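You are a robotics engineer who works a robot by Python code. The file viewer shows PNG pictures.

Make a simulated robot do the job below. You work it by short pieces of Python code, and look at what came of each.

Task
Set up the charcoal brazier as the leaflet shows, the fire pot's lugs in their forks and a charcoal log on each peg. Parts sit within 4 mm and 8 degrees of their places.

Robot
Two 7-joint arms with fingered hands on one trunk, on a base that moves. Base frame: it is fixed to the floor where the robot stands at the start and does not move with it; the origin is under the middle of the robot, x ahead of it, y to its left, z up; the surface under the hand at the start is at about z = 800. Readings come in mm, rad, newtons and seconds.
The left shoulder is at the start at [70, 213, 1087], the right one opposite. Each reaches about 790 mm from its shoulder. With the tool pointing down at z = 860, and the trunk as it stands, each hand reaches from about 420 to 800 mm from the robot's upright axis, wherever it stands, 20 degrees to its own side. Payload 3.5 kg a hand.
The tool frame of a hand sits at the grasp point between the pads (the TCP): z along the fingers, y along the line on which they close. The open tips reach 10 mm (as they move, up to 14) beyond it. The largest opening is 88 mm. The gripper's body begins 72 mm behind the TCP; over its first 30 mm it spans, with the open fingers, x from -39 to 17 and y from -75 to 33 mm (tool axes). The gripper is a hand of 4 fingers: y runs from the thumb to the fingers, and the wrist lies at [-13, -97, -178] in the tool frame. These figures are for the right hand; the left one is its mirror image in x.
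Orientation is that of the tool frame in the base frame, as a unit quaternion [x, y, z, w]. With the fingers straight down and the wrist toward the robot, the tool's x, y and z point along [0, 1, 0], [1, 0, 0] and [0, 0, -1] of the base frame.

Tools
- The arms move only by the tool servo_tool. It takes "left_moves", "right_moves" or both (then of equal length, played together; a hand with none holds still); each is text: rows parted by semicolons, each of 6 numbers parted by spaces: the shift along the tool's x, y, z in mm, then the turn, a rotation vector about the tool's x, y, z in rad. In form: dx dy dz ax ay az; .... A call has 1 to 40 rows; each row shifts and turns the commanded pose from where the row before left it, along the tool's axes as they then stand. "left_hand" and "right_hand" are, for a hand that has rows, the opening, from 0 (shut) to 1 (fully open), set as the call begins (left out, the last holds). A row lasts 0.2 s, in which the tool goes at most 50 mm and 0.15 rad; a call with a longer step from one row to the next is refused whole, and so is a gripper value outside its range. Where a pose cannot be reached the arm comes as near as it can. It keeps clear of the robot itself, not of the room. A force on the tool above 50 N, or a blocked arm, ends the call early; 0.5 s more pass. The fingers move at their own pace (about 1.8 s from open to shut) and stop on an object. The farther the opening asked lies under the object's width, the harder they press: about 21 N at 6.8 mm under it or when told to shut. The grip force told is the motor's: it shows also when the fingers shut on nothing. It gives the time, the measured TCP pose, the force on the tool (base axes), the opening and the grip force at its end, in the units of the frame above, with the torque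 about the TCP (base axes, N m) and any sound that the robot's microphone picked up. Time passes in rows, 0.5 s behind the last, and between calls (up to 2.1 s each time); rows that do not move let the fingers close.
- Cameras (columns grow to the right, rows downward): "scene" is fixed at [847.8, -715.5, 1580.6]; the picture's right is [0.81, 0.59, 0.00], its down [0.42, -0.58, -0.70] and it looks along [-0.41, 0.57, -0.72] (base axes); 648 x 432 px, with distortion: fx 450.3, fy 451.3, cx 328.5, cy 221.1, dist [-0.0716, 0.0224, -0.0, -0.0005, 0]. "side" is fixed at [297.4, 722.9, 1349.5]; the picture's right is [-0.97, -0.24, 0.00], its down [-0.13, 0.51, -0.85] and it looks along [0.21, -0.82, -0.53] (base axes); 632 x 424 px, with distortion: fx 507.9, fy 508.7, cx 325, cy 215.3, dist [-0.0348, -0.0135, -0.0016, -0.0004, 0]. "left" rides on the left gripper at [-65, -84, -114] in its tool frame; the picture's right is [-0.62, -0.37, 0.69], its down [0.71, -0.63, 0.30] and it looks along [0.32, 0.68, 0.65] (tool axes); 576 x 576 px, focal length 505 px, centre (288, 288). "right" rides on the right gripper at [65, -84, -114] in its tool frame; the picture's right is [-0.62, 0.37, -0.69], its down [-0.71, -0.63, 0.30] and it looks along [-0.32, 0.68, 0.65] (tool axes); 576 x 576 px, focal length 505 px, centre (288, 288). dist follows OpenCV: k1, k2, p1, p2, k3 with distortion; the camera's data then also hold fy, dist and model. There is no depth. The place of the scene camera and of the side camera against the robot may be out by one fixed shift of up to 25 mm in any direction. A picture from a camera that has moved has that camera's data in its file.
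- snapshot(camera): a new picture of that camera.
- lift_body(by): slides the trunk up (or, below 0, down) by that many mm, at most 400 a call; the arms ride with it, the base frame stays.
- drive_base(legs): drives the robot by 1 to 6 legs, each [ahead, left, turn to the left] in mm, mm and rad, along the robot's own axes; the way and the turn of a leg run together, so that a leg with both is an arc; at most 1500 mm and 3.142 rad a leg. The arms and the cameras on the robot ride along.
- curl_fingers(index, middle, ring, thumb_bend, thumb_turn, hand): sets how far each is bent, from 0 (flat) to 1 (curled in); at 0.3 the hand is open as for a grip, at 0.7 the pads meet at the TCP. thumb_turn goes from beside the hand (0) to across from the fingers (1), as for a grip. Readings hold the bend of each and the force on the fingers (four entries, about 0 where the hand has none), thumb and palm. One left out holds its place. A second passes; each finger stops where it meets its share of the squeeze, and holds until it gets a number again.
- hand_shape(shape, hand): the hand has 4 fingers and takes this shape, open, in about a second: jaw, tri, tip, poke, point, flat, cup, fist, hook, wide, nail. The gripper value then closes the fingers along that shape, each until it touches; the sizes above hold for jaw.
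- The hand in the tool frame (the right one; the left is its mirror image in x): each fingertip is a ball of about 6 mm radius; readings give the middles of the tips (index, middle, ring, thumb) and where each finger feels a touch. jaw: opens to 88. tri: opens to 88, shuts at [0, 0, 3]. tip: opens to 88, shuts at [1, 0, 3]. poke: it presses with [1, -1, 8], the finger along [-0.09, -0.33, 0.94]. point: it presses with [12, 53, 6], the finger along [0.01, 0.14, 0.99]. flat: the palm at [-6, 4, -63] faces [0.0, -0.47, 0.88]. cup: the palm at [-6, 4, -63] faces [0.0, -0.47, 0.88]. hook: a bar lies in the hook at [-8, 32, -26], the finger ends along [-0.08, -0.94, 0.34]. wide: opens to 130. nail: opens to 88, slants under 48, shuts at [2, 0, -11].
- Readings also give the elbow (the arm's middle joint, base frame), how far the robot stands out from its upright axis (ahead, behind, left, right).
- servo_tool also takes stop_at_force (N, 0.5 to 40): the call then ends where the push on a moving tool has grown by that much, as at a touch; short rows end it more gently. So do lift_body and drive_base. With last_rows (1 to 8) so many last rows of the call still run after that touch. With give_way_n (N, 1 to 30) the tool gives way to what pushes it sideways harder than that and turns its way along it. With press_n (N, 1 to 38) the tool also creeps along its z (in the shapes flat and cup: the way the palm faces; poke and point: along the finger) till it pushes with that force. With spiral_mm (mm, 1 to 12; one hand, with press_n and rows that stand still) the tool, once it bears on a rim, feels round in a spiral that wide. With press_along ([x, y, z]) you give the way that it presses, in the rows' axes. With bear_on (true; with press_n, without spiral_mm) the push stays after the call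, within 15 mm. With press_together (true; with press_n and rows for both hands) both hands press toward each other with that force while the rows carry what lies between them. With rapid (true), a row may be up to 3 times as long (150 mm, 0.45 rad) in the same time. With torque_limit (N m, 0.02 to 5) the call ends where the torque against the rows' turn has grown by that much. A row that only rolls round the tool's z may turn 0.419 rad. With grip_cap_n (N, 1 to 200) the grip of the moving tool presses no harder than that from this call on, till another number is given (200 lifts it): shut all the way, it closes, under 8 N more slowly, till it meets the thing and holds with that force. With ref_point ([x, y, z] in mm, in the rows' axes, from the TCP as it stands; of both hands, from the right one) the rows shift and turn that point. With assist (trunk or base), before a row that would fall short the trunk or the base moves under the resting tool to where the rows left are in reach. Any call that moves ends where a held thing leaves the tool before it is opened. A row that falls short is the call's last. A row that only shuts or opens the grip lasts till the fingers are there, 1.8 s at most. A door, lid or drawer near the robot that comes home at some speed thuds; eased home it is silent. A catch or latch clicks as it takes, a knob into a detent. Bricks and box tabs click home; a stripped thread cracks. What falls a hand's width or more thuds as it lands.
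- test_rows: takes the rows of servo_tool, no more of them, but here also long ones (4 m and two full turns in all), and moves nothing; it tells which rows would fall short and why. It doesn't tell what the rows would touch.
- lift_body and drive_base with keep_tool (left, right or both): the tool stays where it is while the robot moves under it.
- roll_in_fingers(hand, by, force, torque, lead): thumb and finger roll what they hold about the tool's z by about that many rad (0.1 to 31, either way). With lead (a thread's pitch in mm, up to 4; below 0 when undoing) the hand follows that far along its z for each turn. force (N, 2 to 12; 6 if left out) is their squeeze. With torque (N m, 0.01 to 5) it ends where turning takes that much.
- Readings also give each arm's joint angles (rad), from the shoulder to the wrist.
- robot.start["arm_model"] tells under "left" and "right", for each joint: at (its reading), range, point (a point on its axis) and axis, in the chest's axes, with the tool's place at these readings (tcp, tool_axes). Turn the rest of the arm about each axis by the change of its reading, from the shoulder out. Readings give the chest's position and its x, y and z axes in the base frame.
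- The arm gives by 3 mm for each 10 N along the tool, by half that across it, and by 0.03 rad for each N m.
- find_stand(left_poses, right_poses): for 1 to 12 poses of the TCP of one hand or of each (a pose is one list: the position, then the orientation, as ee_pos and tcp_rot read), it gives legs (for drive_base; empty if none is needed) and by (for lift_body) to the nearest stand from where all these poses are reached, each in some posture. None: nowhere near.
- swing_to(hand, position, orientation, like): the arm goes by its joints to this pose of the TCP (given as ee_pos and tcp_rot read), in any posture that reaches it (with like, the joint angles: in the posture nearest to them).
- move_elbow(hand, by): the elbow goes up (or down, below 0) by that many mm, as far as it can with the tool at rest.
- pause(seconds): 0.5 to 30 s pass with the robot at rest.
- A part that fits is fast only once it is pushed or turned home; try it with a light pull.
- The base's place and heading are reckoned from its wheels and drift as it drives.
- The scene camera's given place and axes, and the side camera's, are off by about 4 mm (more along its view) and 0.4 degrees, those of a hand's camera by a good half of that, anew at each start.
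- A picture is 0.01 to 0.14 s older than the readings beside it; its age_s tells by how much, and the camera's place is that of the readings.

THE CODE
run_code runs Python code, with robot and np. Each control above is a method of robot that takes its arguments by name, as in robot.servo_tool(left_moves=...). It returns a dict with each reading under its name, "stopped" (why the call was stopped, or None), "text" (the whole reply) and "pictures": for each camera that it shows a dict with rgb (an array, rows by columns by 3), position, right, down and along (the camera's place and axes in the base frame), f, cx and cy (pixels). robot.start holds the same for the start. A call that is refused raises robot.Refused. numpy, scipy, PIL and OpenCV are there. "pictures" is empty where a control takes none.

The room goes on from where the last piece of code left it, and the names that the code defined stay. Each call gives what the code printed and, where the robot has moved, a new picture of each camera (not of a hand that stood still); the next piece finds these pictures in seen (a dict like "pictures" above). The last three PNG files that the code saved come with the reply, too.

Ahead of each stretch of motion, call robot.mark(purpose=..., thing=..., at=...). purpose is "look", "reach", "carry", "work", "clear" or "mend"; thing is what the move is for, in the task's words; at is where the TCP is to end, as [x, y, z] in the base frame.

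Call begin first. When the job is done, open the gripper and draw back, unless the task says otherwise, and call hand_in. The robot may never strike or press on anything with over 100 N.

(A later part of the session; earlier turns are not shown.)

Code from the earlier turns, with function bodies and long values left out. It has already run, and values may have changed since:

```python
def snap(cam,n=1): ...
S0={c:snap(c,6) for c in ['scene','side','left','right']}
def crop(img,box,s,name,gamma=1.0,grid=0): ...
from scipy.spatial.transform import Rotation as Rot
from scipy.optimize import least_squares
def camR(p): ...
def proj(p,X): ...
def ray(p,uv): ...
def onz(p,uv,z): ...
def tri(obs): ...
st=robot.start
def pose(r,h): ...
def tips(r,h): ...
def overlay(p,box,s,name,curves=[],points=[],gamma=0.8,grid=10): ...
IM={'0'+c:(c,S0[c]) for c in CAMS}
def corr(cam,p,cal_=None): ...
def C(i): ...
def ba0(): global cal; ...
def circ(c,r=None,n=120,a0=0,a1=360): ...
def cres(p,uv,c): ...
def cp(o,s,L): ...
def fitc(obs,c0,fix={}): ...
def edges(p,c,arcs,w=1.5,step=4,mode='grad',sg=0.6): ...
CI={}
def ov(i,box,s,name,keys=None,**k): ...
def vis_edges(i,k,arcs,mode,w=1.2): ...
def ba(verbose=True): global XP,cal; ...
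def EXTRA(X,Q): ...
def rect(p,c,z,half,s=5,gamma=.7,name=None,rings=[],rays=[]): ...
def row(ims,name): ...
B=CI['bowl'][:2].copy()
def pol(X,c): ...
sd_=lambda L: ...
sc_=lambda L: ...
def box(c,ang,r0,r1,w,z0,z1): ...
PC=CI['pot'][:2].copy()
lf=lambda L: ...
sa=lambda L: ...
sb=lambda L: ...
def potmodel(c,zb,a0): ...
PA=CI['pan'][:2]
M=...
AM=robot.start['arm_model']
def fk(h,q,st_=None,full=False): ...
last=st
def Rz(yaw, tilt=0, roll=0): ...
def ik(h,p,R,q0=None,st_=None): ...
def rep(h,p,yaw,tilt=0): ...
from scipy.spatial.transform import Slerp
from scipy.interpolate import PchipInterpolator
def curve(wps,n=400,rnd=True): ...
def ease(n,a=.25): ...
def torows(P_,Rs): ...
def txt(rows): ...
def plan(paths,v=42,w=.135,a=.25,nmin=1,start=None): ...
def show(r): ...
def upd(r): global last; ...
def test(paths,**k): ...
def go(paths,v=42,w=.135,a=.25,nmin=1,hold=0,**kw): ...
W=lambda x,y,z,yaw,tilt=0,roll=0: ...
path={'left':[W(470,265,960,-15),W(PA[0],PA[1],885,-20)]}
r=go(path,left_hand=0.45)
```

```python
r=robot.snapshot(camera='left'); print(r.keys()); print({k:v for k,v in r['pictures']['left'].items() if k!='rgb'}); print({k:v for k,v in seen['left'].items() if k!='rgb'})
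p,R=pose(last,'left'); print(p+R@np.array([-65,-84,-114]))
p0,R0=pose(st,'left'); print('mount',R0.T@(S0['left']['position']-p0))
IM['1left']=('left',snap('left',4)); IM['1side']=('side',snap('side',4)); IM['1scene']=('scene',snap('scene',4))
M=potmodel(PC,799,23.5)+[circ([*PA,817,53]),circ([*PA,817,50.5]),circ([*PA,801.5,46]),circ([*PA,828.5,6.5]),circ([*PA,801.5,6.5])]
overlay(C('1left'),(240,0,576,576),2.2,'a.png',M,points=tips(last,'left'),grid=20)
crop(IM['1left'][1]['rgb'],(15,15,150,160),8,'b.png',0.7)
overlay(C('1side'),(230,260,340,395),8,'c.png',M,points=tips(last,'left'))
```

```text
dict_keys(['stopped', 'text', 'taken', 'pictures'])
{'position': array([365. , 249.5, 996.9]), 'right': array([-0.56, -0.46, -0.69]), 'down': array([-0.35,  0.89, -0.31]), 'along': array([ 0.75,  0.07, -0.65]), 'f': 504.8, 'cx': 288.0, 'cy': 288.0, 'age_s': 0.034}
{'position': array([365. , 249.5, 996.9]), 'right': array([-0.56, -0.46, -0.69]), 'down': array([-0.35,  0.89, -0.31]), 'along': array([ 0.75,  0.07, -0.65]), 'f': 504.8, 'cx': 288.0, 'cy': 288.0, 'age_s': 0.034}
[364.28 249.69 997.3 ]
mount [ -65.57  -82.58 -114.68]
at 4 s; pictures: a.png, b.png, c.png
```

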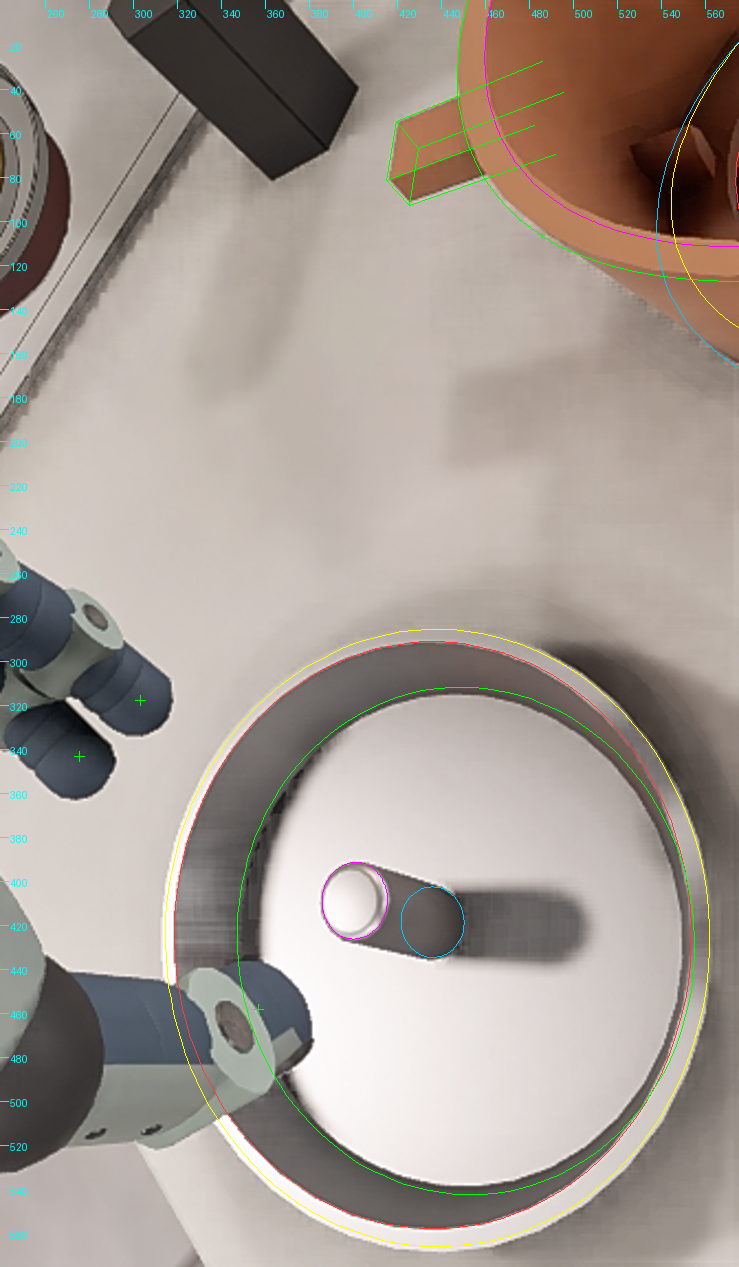

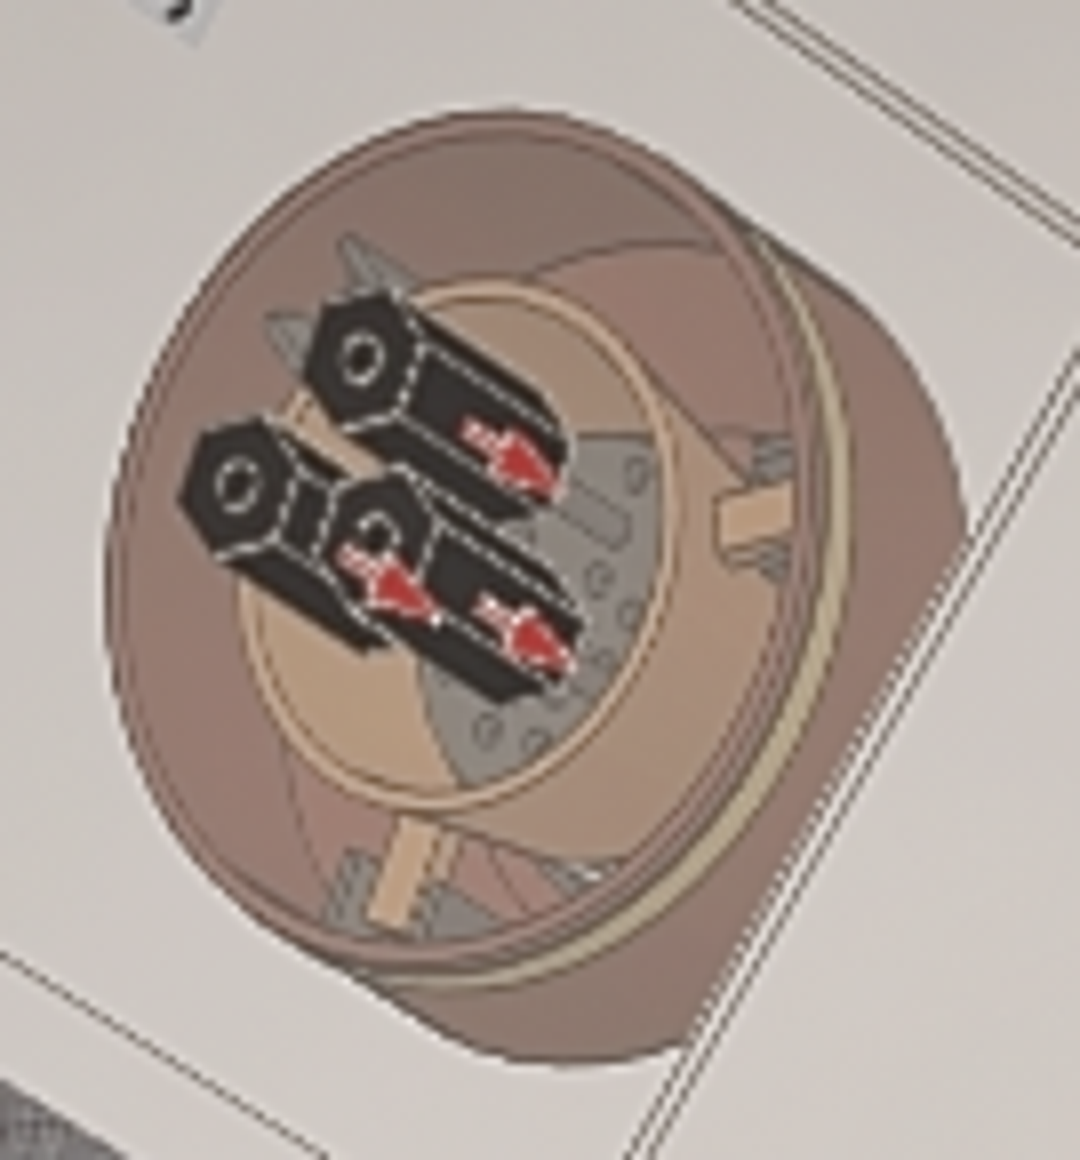

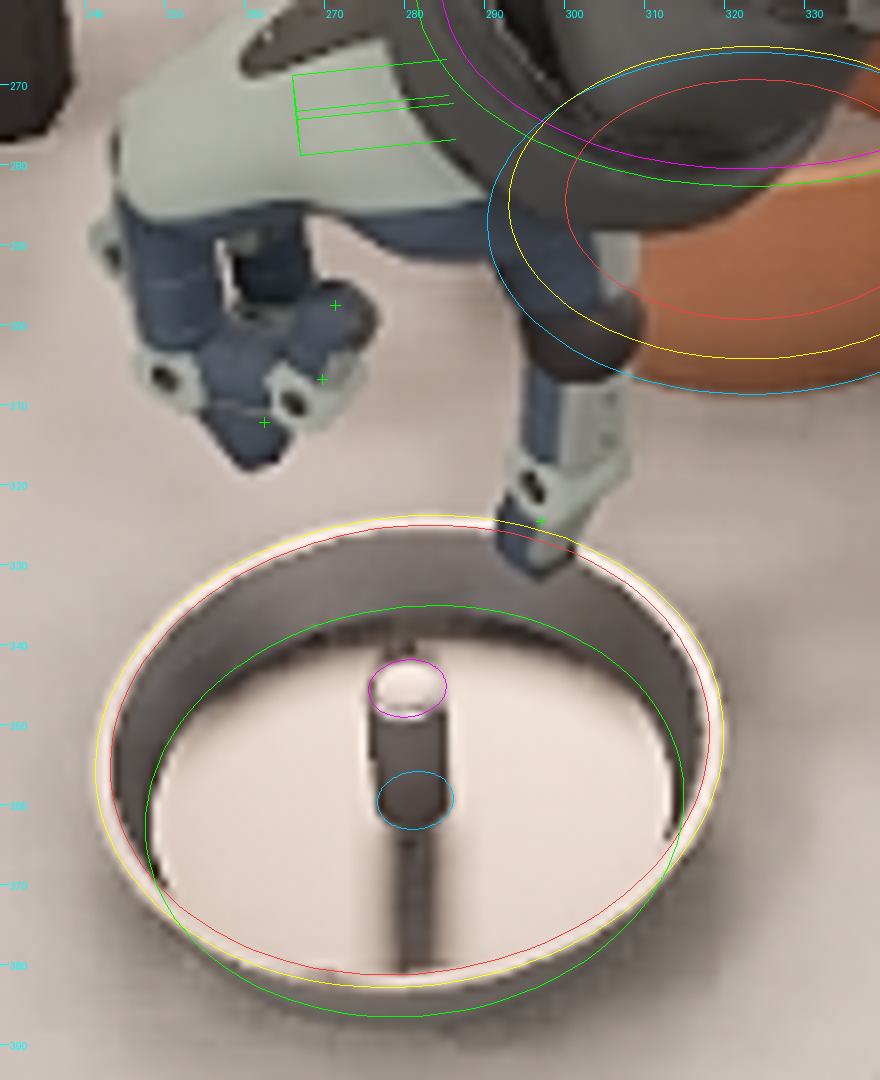

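```python
robot.mark(purpose='reach',thing='ash pan',at=[float(PA[0]),float(PA[1]),820])
r=go({'left':[W(PA[0],PA[1],850,-20),W(PA[0],PA[1],820,-20)]},v=20,left_hand=0.36)
p,R=pose(r,'left'); print(p-np.r_[PA,820])
if np.linalg.norm(p[:2]-PA)<2.5:
    r=upd(robot.servo_tool(left_moves='0 0 0 0 0 0',left_hand=0.0,grip_cap_n=15)); print(r['left_fingertips'],r['left_bend'])
```

```text
t 5.0 stopped None
left [470.5 282.2 820.2] yaw -20.0 z [0.005, 0.003, -1.0] F [-0.7, 0.3, 0.7] M [-0.02, 0.01, 0.01] w 31.5 gf 0.1 [0.1, 0.1, 0.0, 0.0, 0.0, 0.0]
right [ 427.6 -364.5 1120.6] yaw 0.0 z [-0.003, 0.0, -1.0] F [-1.1, 0.6, -0.4] M [-0.02, 0.03, 0.02] w 87.5 gf 0.1 [0.0, 0.1, 0.0, 0.0, 0.0, 0.0]
left joints allow a turn about the tool's z of: [3.316, -4.538]
[ 2.47 -0.49  0.2 ]
at 5 s; pictures: scene, left, side
```

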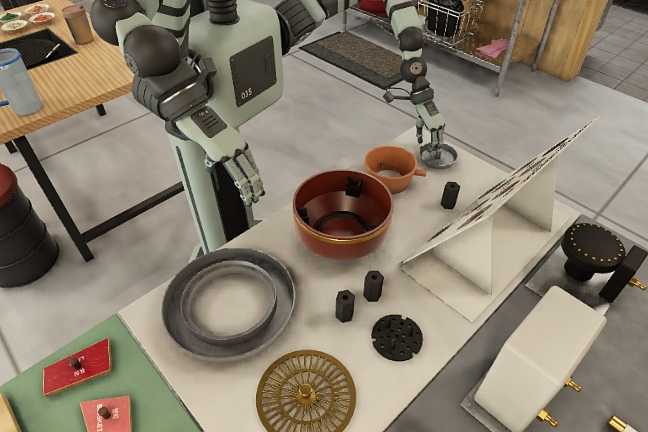

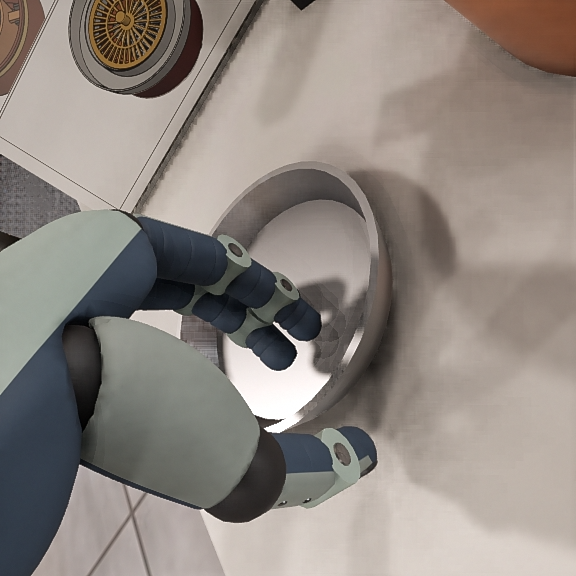

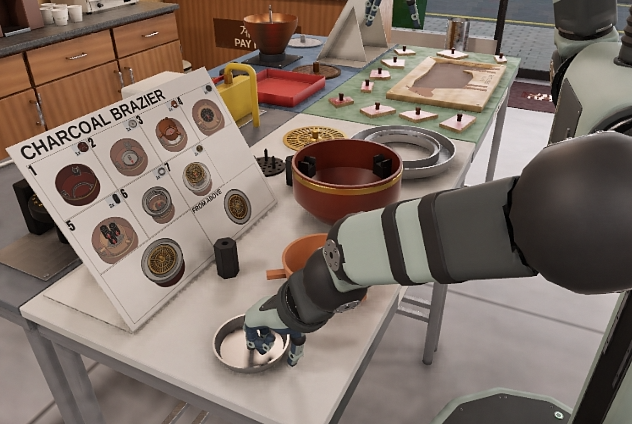

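```python
print(last['text'])
IM['2left']=('left',snap('left',3)); IM['2side']=('side',snap('side',3)); IM['2scene']=('scene',snap('scene',3))
o={'2left':np.array([(300,162),(365,190),(388,260),(372,345),(330,400),(240,195)],float),'2side':np.array([(212,341),(245,367),(225,323),(270,364)],float),'2scene':np.array([(456.5,156),(440,166)],float)}
c,e=fitc(o,[515,290,817,52],{2:817,3:52}); print(c,e)
M=[circ([*c[:2],817,53]),circ([*c[:2],817,50.5]),circ([*c[:2],801.5,42]),circ([*c[:2],828.5,6.5]),circ([*c[:2],801.5,6.5])]
overlay(C('2left'),(150,130,420,540),2.8,'a.png',M,points=tips(last,'left'),grid=20)
overlay(C('2side'),(200,290,320,390),9,'b.png',M,points=tips(last,'left'))
overlay(C('2scene'),(400,100,480,180),12,'c.png',M,points=tips(last,'left'))
```

```text
clock: 5.0
left_ee_pos: [470.5, 282.2, 820.2]
left_tcp_rot: [0.819, 0.574, 0.003, 0.0]
left_ft_force: [-0.7, 0.3, 0.7]
left_moment: [-0.02, 0.01, 0.01]
left_grip_width: 31.5
left_finger_force: 0.1
left_shape: tri
left_bend: [0.56, 0.56, 0.95, 0.56, 1.0]
left_finger forces: [0.1, 0.1, 0.0, 0.0, 0.0, 0.0]
left_fingertips: [[-8.1, 21.8, 2.7], [7.0, 21.5, 3.4], [21.2, -6.1, -47.9], [-0.3, -21.2, 3.2]]
left_joint angles: [2.382, 1.028, 0.332, 2.096, 0.382, 0.216, -1.107]
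left_elbow: [203.8, 463.1, 1184.4]
right_ee_pos: [427.6, -364.5, 1120.6]
right_tcp_rot: [0.707, 0.707, -0.001, -0.001]
right_ft_force: [-1.1, 0.6, -0.4]
right_moment: [-0.02, 0.03, 0.02]
right_grip_width: 87.5
right_finger_force: 0.1
right_shape: jaw
right_bend: [0.3, 0.3, 0.3, 0.3, 0.97]
right_finger forces: [0.0, 0.1, 0.0, 0.0, 0.0, 0.0]
right_fingertips: [[5.2, 49.5, 2.0], [-8.5, 49.7, 3.0], [-23.4, 49.9, 0.4], [-0.7, -50.5, 0.5]]
right_joint angles: [2.923, -0.178, -0.998, 1.925, -0.935, -0.511, -0.138]
right_elbow: [150.4, -185.0, 1371.9]
left joints allow a turn about the tool's z of: [3.316, -4.538]
trunk travel left (down, up): [-650.0, 190.0]
robot x, y, heading: [-2.3, -4.7, 0.004]
stands out: [525.0, 265.0, 540.0, 418.0]
chest position: [1.9, 1.4, 1086.4]
chest axes: [[1.0, 0.0, -0.0024], [0.0, 1.0, -0.0008], [0.0024, 0.0008, 1.0]]
[513.42 268.79 817.    52.  ] 2.712298064289948
at 5 s; pictures: a.png, b.png, c.png
```

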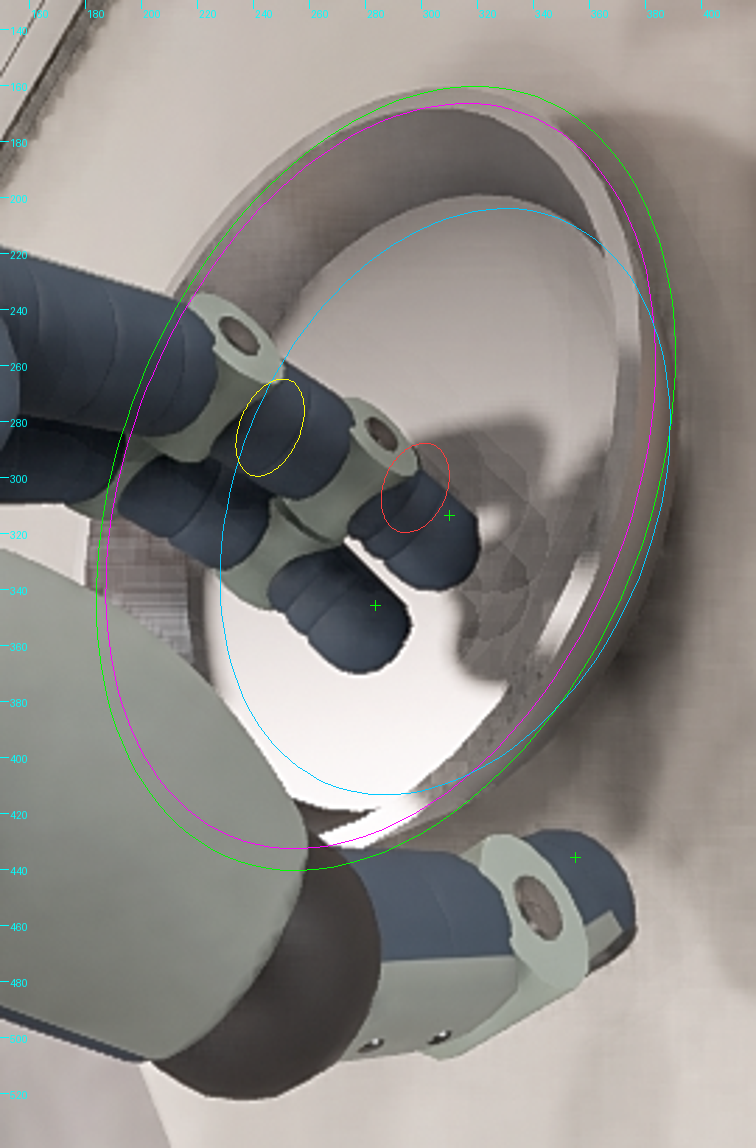

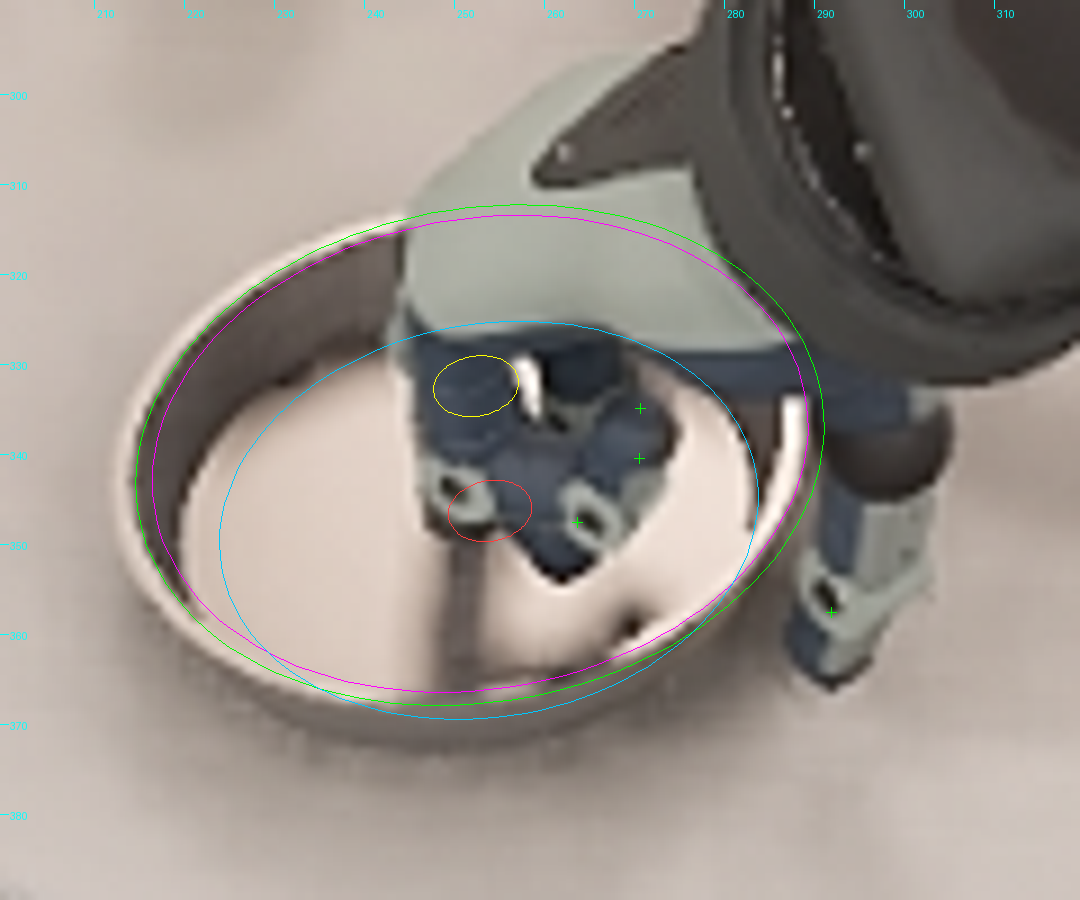

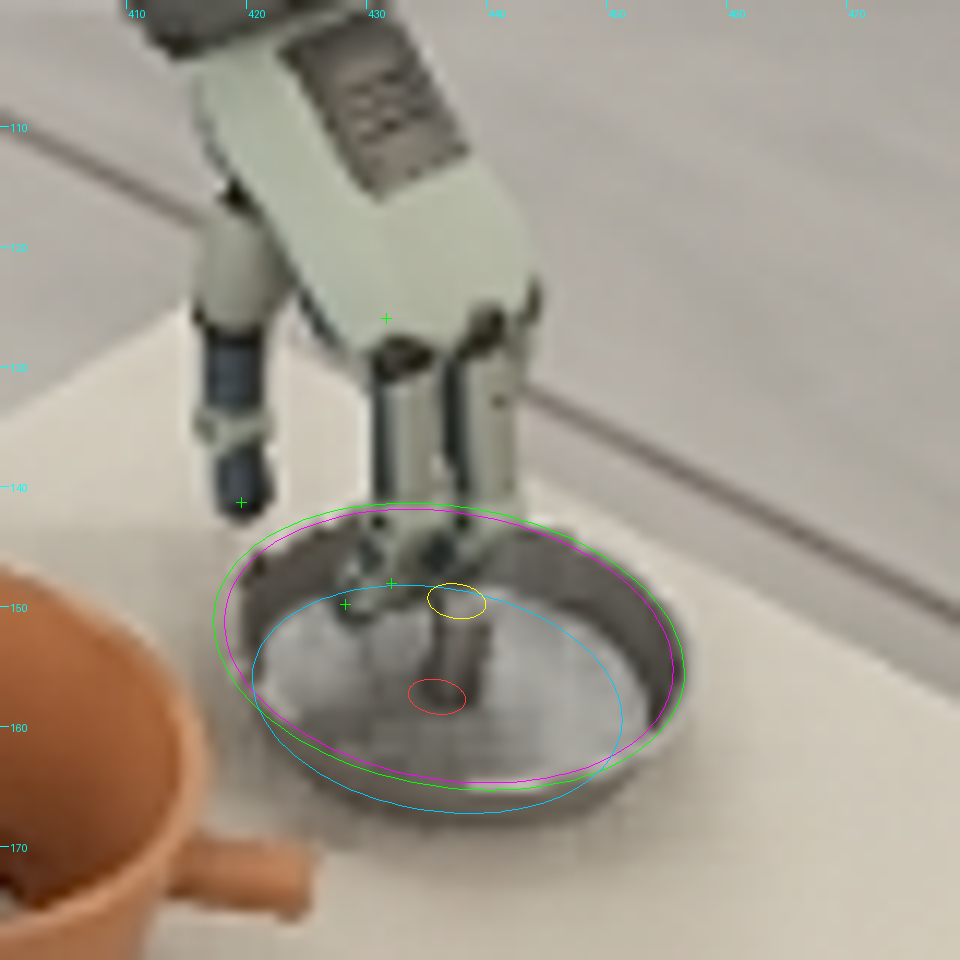

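```python
MOUNT={}
for h in('left','right'):
    p0,R0=pose(st,h); MOUNT[h]=(R0.T@(S0[h]['position']-p0),R0.T@camR(S0[h]))
print(MOUNT)
def tcp_from_cam(h,p):
    R=camR(p)@MOUNT[h][1].T; return p['position']-R@MOUNT[h][0],R
for p in (IM['1left'][1],seen['left'],IM['2left'][1],last['pictures'].get('left')):
    if p is not None: print(p['position'],tcp_from_cam('left',p)[0],np.round(tcp_from_cam('left',p)[1][:,2],4).tolist(),p['age_s'])
rows=plan({'left':[W(PA[0],PA[1],850,-20),W(PA[0],PA[1],820,-20)]},v=20,start={'left':tcp_from_cam('left',IM['1left'][1])}); print(txt(rows['left']))
print(last['pictures'].keys())
row([crop(last['pictures'][c]['rgb'],b,s,None) for c,b,s in (('side',(200,290,320,390),5),('left',(150,130,420,540),1.3)) if c in last['pictures']] or [crop(seen['side']['rgb'],(200,290,320,390),5,None)],'a.png')
```

```text
{'left': (array([ -65.57,  -82.58, -114.68]), array([[-0.62,  0.71,  0.33],
       [-0.37, -0.63,  0.68],
       [ 0.69,  0.3 ,  0.65]])), 'right': (array([  63.7 ,  -85.32, -113.26]), array([[-0.62, -0.71, -0.32],
       [ 0.37, -0.63,  0.68],
       [-0.69,  0.31,  0.65]]))}
[365.  249.5 996.9] [465.05 282.13 882.03] [-0.0012, -0.0023, -1.0] 0.034
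[370.1 251.9 933.5] [470.7  285.12 819.28] [0.0036, 0.0028, -1.0] 0.026
[370.1 251.9 933.5] [470.7  285.12 819.28] [0.0036, 0.0028, -1.0] 0.026
0.825 1.330 11.280 -0.00010 0.00091 -0.00169; 0.793 1.276 19.663 -0.00018 0.00158 -0.00294; 0.004 0.005 19.720 -0.00001 0.00009 -0.00016; 0.000 0.000 11.365 0.00000 0.00000 0.00000
dict_keys([])
at 5 s; pictures: a.png
```

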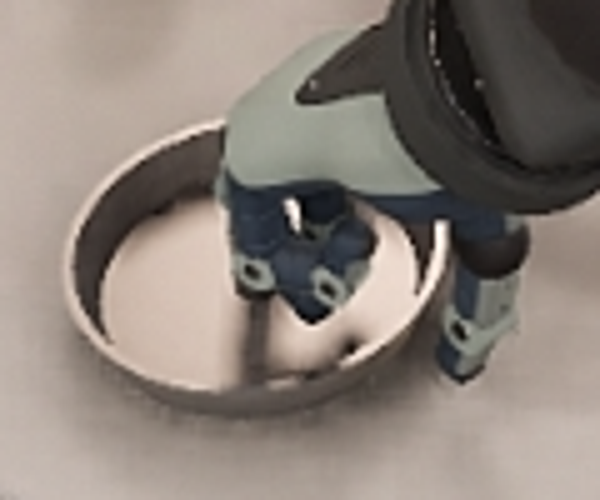

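```python
q2=np.array(last['left_joint angles']); P2,R2,sk2=fk('left',q2,full=True); print(P2,sk2)
p1,R1=tcp_from_cam('left',IM['1left'][1]); p1=p1+(P2-np.array(last['left_ee_pos']))
sks=[]
for j2 in (0.6,0.8,1.0,1.2):
    def f(q):
        P_,RR=fk('left',q); return np.r_[P_-p1,200*Rot.from_matrix(RR@R1.T).as_rotvec(),200*(q[1]-j2)]
    s=least_squares(f,q2); sk=fk('left',s.x,full=True)[2]; print(s.x,sk[3]); sks.append(np.r_[sk[3:],[p1]])
row([overlay(C('1side'),(230,60,632,380),1.6,None,sks,grid=0),overlay(C('2side'),(230,60,632,380),1.6,None,[np.r_[sk2[3:],[P2]]],grid=0)],'a.png')
print(proj(C('2side'),sk2[3]),[proj(C('1side'),s[0]) for s in sks])
```

```text
[468.25 284.07 820.92] [[  69.5   147.2  1086.42]
 [  69.46  214.7  1086.28]
 [ 100.95  290.62 1119.37]
 [ 199.8   462.69 1183.51]
 [ 350.16  353.99 1058.9 ]
 [ 380.48  328.56  998.37]
 [ 411.82  317.29  954.65]]
[ 2.69  0.6  -0.11  2.16 -0.    0.05 -0.86] [ 200.32  384.35 1291.31]
[ 2.7   0.8   0.05  2.16  0.25  0.06 -0.94] [ 183.85  425.62 1260.54]
[ 2.65  1.    0.27  2.15  0.5   0.08 -1.01] [ 172.55  459.13 1218.82]
[ 2.43  1.2   0.65  2.14  0.77  0.12 -1.08] [ 167.24  483.54 1164.41]
[[595.12 212.66]] [array([[615.67,  -9.1 ]]), array([[649.31,  62.87]]), array([[664.99, 159.19]]), array([[654.89, 268.83]])]
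at 5 s; pictures: a.png
```

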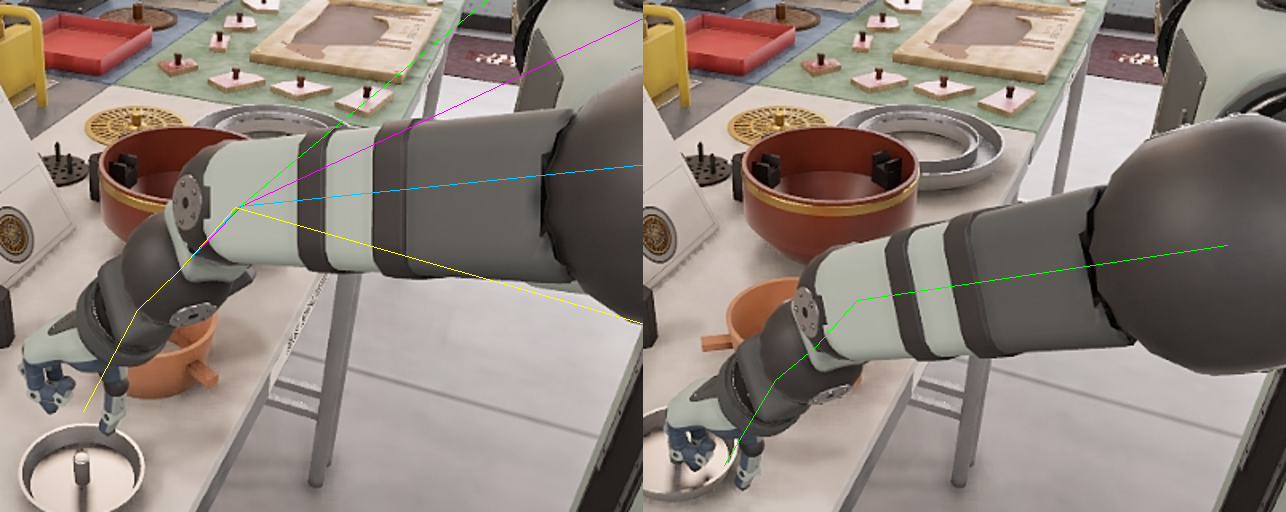

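```python
o={'2left':cp((150,130),2.8,[(450,85),(550,107),(610,180),(640,300),(637,450),(590,620),(300,140),(200,255)]),'2side':cp((200,290),9,[(113,480),(200,300),(390,212),(170,620),(420,712),(650,668)])}
c,e=fitc(o,[515,270,817,53],{}); print(c,e)
c,e=fitc(o,[515,270,817,53],{2:817,3:53.3}); print(c,e)
PA2=c[:2].copy()
M=[circ([*c[:2],817,53.3]),circ([*c[:2],817,50.5]),circ([*c[:2],801.5,43]),circ([*c[:2],828.5,6.5]),circ([*c[:2],801.5,6.5])]
overlay(C('2left'),(150,130,420,540),2.8,'a.png',M,grid=20)
row([overlay(C('2side'),(200,290,320,390),6,None,M),overlay(C('2scene'),(400,110,480,180),8.5,None,M)],'b.png')
p,R=tcp_from_cam('left',IM['2left'][1]); print(R.T@(np.r_[PA2,828.5]-p))
```

```text
[515.5  270.76 818.76  53.95] 1.4765600771097416
[517.43 269.51 817.    53.3 ] 1.5104423423464366
[ 1.58 49.27 -9.09]
at 5 s; pictures: a.png, b.png
```

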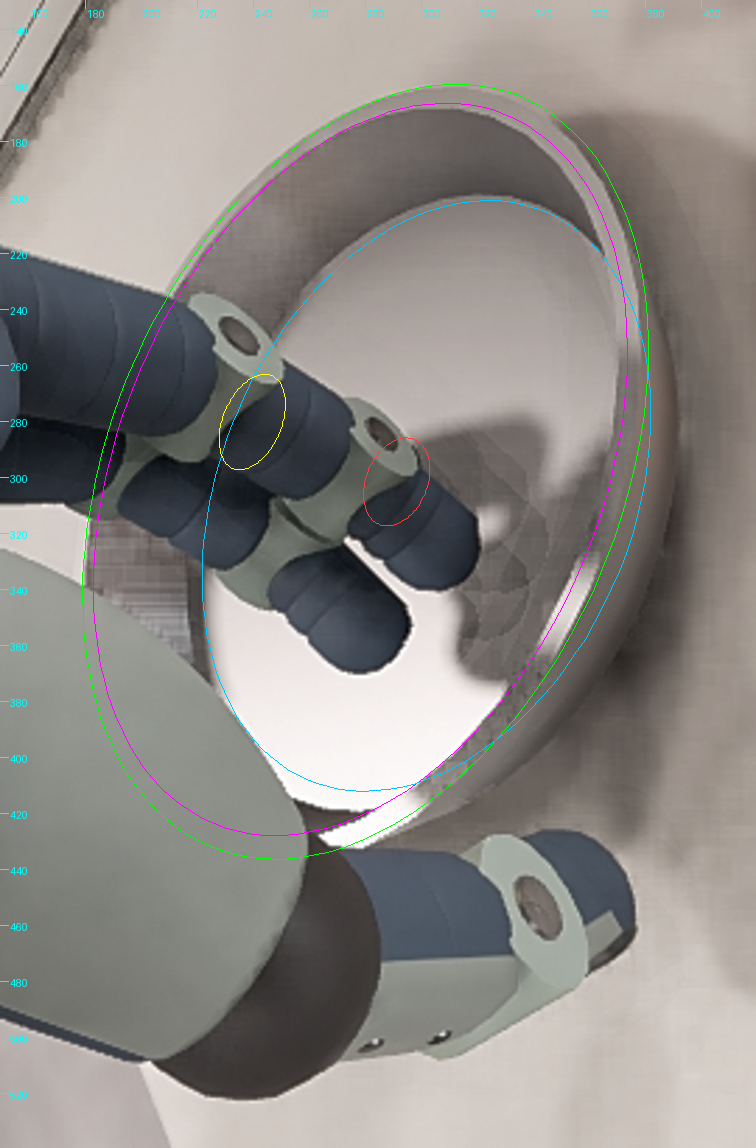

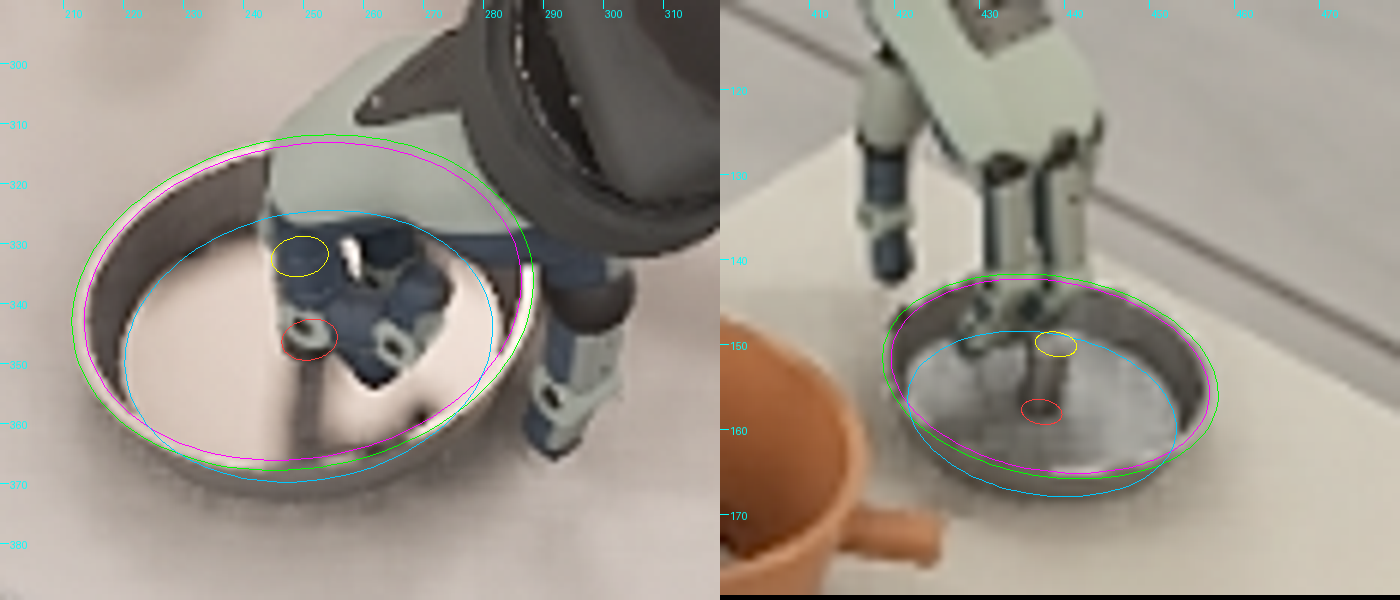

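```python
HIST=[]
def upd(r):
    global last; last=r; HIST.append(r); show(r)
    t=r['text']; ex=[l for l in t.split('\n') if not l.startswith(('clock','left_','right_','trunk travel','robot x','stands out','chest','left joints allow','right joints allow'))]
    if ex: print('|'.join(ex))
    return r
PA2=np.array([516.5,271.3])
robot.mark(purpose='mend',thing='ash pan',at=[516.5,271.3,850])
r=go({'left':[W(470,283,846,-20),W(490,278,858,-20),W(PA2[0],PA2[1],850,-20)]},v=16)
print(r['left_joint angles'],r['left_fingertips'])
```

```text
t 6.9 stopped None
left [517.4 272.5 852.3] yaw -20.0 z [-0.004, -0.005, -1.0] F [-0.1, -1.3, 0.4] M [-0.01, -0.04, 0.01] w 31.5 gf 0.1 [0.0, 0.0, 0.0, 0.0, 0.0, 0.1]
right [ 427.8 -364.8 1120.4] yaw 0.0 z [-0.003, 0.0, -1.0] F [0.0, 0.5, -0.1] M [-0.01, 0.01, -0.01] w 87.5 gf 0.1 [0.1, 0.0, 0.0, 0.1, 0.1, 0.0]
[2.346, 0.897, 0.44, 1.943, 0.417, 0.077, -1.005] [[-8.1, 21.8, 2.7], [7.0, 21.5, 3.4], [21.2, -6.1, -47.9], [-0.3, -21.2, 3.2]]
at 7 s; pictures: scene, left, side
```

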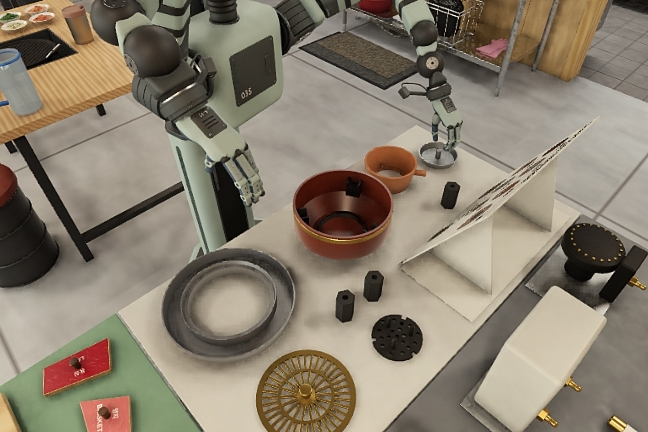

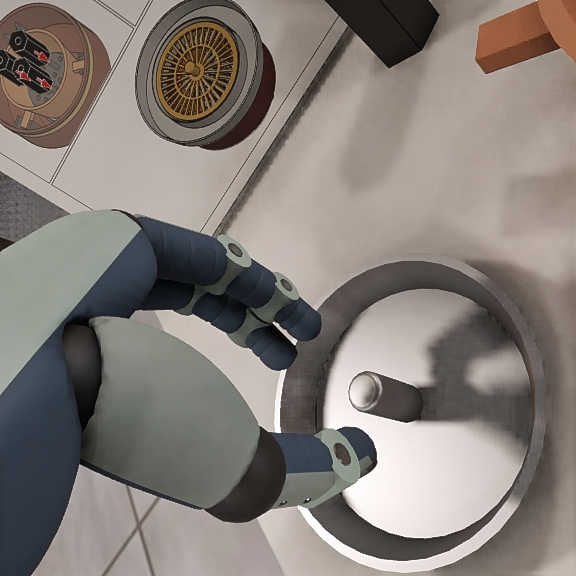

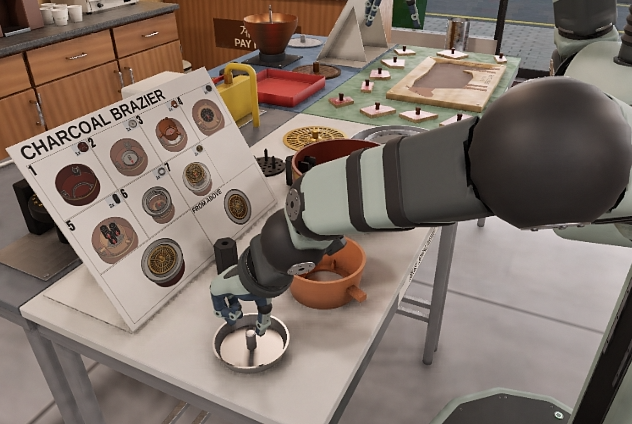

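```python
IM['3left']=('left',snap('left',2)); IM['3side']=('side',snap('side',2))
p,R=pose(last,'left'); pc=IM['3left'][1]
print('mount',R.T@(pc['position']-p), np.degrees(Rot.from_matrix(MOUNT['left'][1].T@R.T@camR(pc)).as_rotvec()))
c0=np.array([*PA2,817,53.3])
e1=edges(C('3left'),c0,[(-110,120)],w=5); c,e=fitc({'3left':e1},c0,{2:817}); print(c,e)
print(onz(C('3left'),(364.5,389.5),828.5))
M=[circ([*PA2,817,53.3]),circ([*PA2,817,50.5]),circ([*PA2,801.5,43]),circ([*PA2,828.5,6.5]),circ([*PA2,801.5,6.5])]
row([overlay(C('3left'),(250,240,576,576),2.3,None,M,points=tips(last,'left'),grid=20),overlay(C('3side'),(200,280,300,380),7,None,M,points=tips(last,'left'))],'a.png')
```

```text
mount [ -64.28  -83.46 -114.46] [0.09 0.09 0.1 ]
[514.95 271.29 817.    52.68] 2.498328752283806
[516.73 270.04 828.5 ]
at 7 s; pictures: a.png
```

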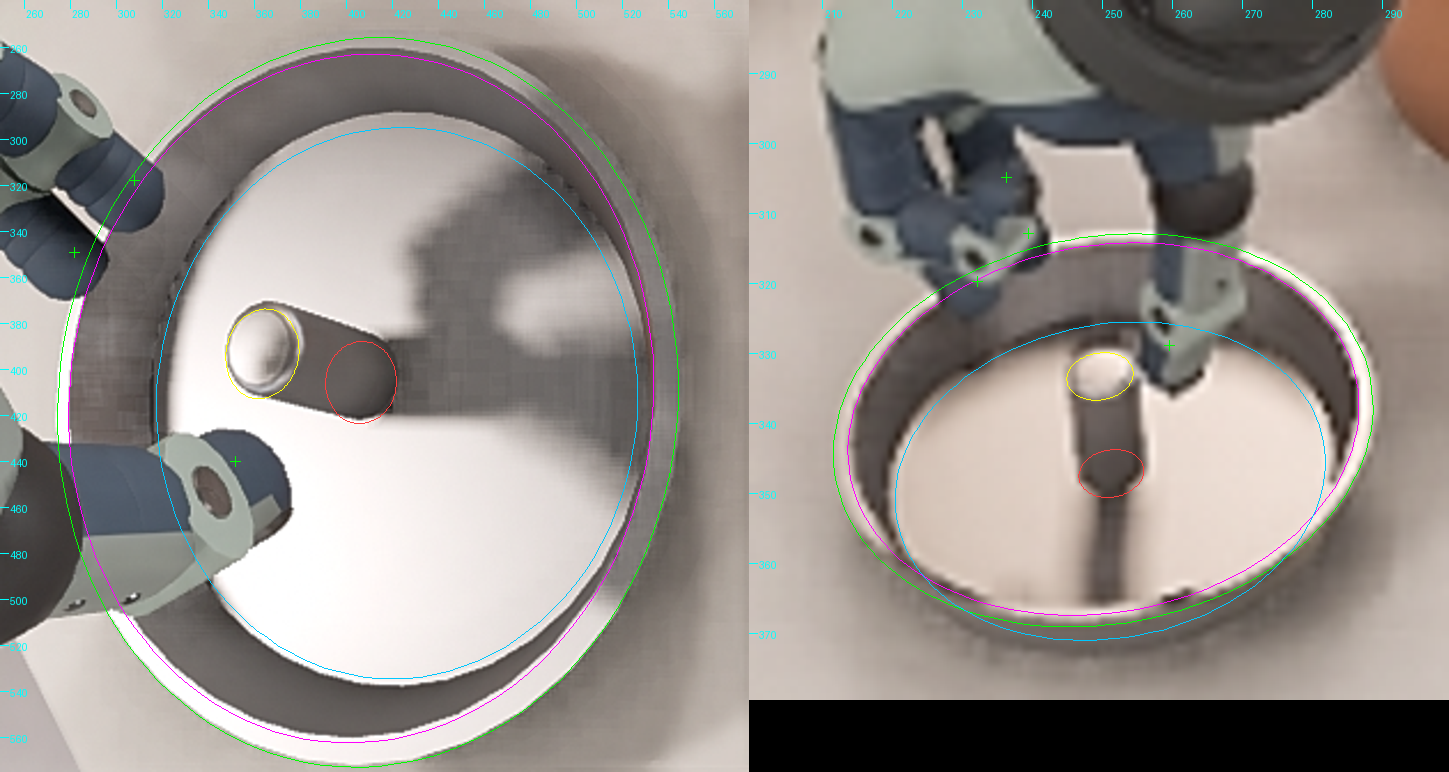

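```python
CMD={'left':W(517.1,272.7,852,-20),'right':W(427.3,-365.4,1120.7,0)}
def applyrows(s,rows):
    p,R=s; p=p.copy()
    for r in rows: p=p+R@r[:3]; R=R@Rot.from_rotvec(r[3:]).as_matrix()
    return p,R
def test(paths,**k):
    rows=plan(paths,start=CMD,**k); r=robot.test_rows(**{h+'_moves':txt(x) for h,x in rows.items()}); print(len(list(rows.values())[0]),'rows:',r['text'][:900]); return r
def send(rows,**kw):
    r=upd(robot.servo_tool(**{h+'_moves':txt(x) for h,x in rows.items()},**kw))
    for h,x in rows.items():
        CMD[h]=applyrows(CMD[h],x); p,R=pose(r,h)
        if r['stopped'] or any(k in kw for k in('press_n','give_way_n')): CMD[h]=(p,R); print('  cmd reset',h)
        else: print('  ',h,'meas-cmd',p-CMD[h][0],np.degrees(Rot.from_matrix(R@CMD[h][1].T).as_rotvec()),'q',r[h+'_joint angles'])
    return r
def go(paths,v=42,w=.135,a=.25,nmin=1,hold=0,**kw):
    rows=plan(paths,v,w,a,nmin,start=CMD)
    if hold: rows={h:np.r_[x,np.zeros((hold,6))] for h,x in rows.items()}
    return send(rows,**kw)
def grip(n=1,**kw):
    return send({h:np.zeros((n,6)) for h in('left','right') if h+'_hand' in kw},**kw)
robot.mark(purpose='reach',thing='ash pan',at=[516.5,271,820])
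r=go({'left':[W(516.5,271,838,-20),W(516.5,271,820.5,-20)]},v=8,stop_at_force=4)
```

```text
t 8.6 stopped None
left [516.  269.9 818.3] yaw -19.8 z [-0.002, -0.004, -1.0] F [0.0, 0.0, 0.7] M [-0.01, -0.01, -0.02] w 31.5 gf 0.1 [0.1, 0.1, 0.0, 0.1, 0.0, 0.0]
right [ 427.7 -364.8 1120.5] yaw 0.0 z [-0.003, 0.0, -1.0] F [0.2, 0.2, 0.1] M [0.0, -0.03, -0.01] w 87.5 gf 0.1 [0.0, 0.1, 0.0, 0.0, 0.0, 0.0]
   left meas-cmd [-0.5 -1.1 -2.2] [-0.23  0.12  0.21] q [2.243, 0.885, 0.433, 1.927, 0.339, 0.14, -1.031]
at 9 s; pictures: scene, left, side
```

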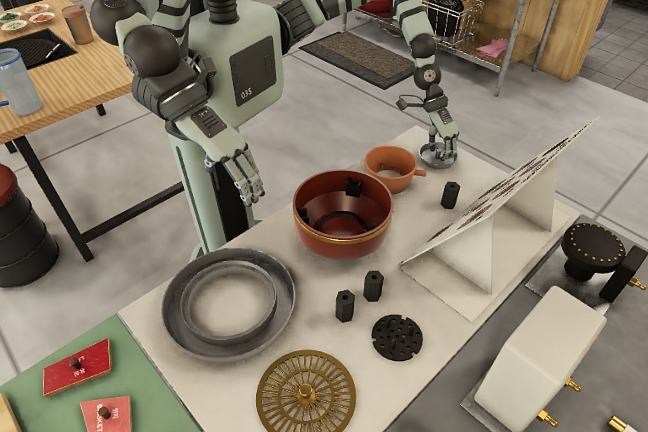

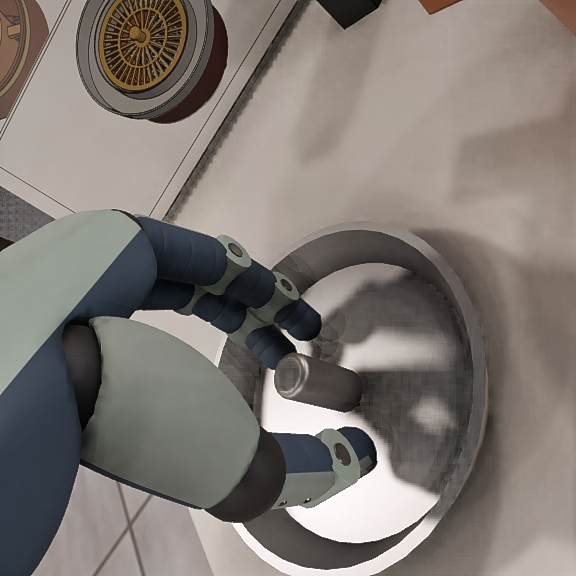

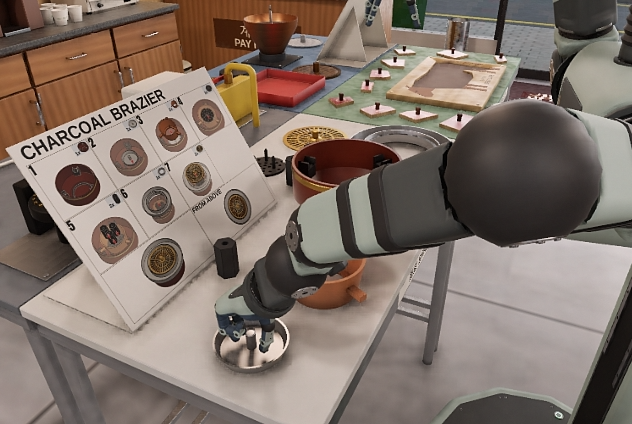

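```python
r=grip(left_hand=0.0,grip_cap_n=15); print(r['left_fingertips'],r['left_bend'])
path={'left':[W(516,268,870,-20),W(500,170,945,-28),W(478,10,975,-38),W(B[0],B[1],960,-45)]}
test(path,v=38)
if 5<r['left_grip_width']<16 and r['left_finger_force']>5:
    robot.mark(purpose='carry',thing='ash pan',at=[float(B[0]),float(B[1]),960])
    r=go(path,v=38,hold=2); print(r['left_fingertips'])
```

```text
t 10.5 stopped None
left [516.  269.7 818.4] yaw -19.8 z [-0.002, -0.004, -1.0] F [0.4, -0.1, 1.2] M [-0.04, -0.01, -0.02] w 5.7 gf 14.8 [9.0, 5.5, 0.0, 0.1, 12.4, 0.0]
right [ 427.6 -364.7 1120.6] yaw 0.0 z [-0.003, 0.0, -1.0] F [-0.4, -0.1, -0.5] M [-0.02, -0.03, -0.01] w 87.5 gf 0.0 [0.0, 0.0, 0.0, 0.0, 0.1, 0.0]
   left meas-cmd [-0.5 -1.3 -2.1] [-0.23  0.12  0.21] q [2.243, 0.885, 0.433, 1.927, 0.339, 0.14, -1.031]
[[-9.4, 9.3, 3.7], [8.7, 7.1, 1.7], [21.1, -5.9, -51.1], [-0.1, -8.5, 1.8]] [0.66, 0.7, 0.98, 0.67, 1.0]
19 rows: every row is in reach
left fingertips at the last pose, as now bent (base frame): [[467.0, -135.0, 956.0], [478.0, -121.0, 958.0], [477.0, -103.0, 1011.0], [461.0, -116.0, 958.0]]
t 15.6 stopped None
left [ 466.3 -121.4  960.6] yaw -44.6 z [-0.004, -0.002, -1.0] F [-0.3, 0.0, -1.6] M [0.01, -0.01, 0.03] w 4.1 gf 15.5 [11.4, 9.3, 0.0, 0.1, 12.3, 0.1]
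right [ 426.4 -366.3 1119.4] yaw 0.0 z [-0.004, 0.001, -1.0] F [-0.3, 0.2, 0.0] M [0.0, 0.07, 0.01] w 87.5 gf 0.1 [0.1, 0.0, 0.0, 0.0, 0.0, 0.0]
   left meas-cmd [0.76 0.58 0.6 ] [-0.09  0.21  0.39] q [2.36, -0.038, 1.005, 1.719, 0.525, -0.122, -0.424]
[[-7.8, 9.4, 4.6], [7.5, 6.5, 2.3], [20.8, -3.4, -55.1], [1.2, -9.4, 2.1]]
at 16 s; pictures: scene, left, side
```

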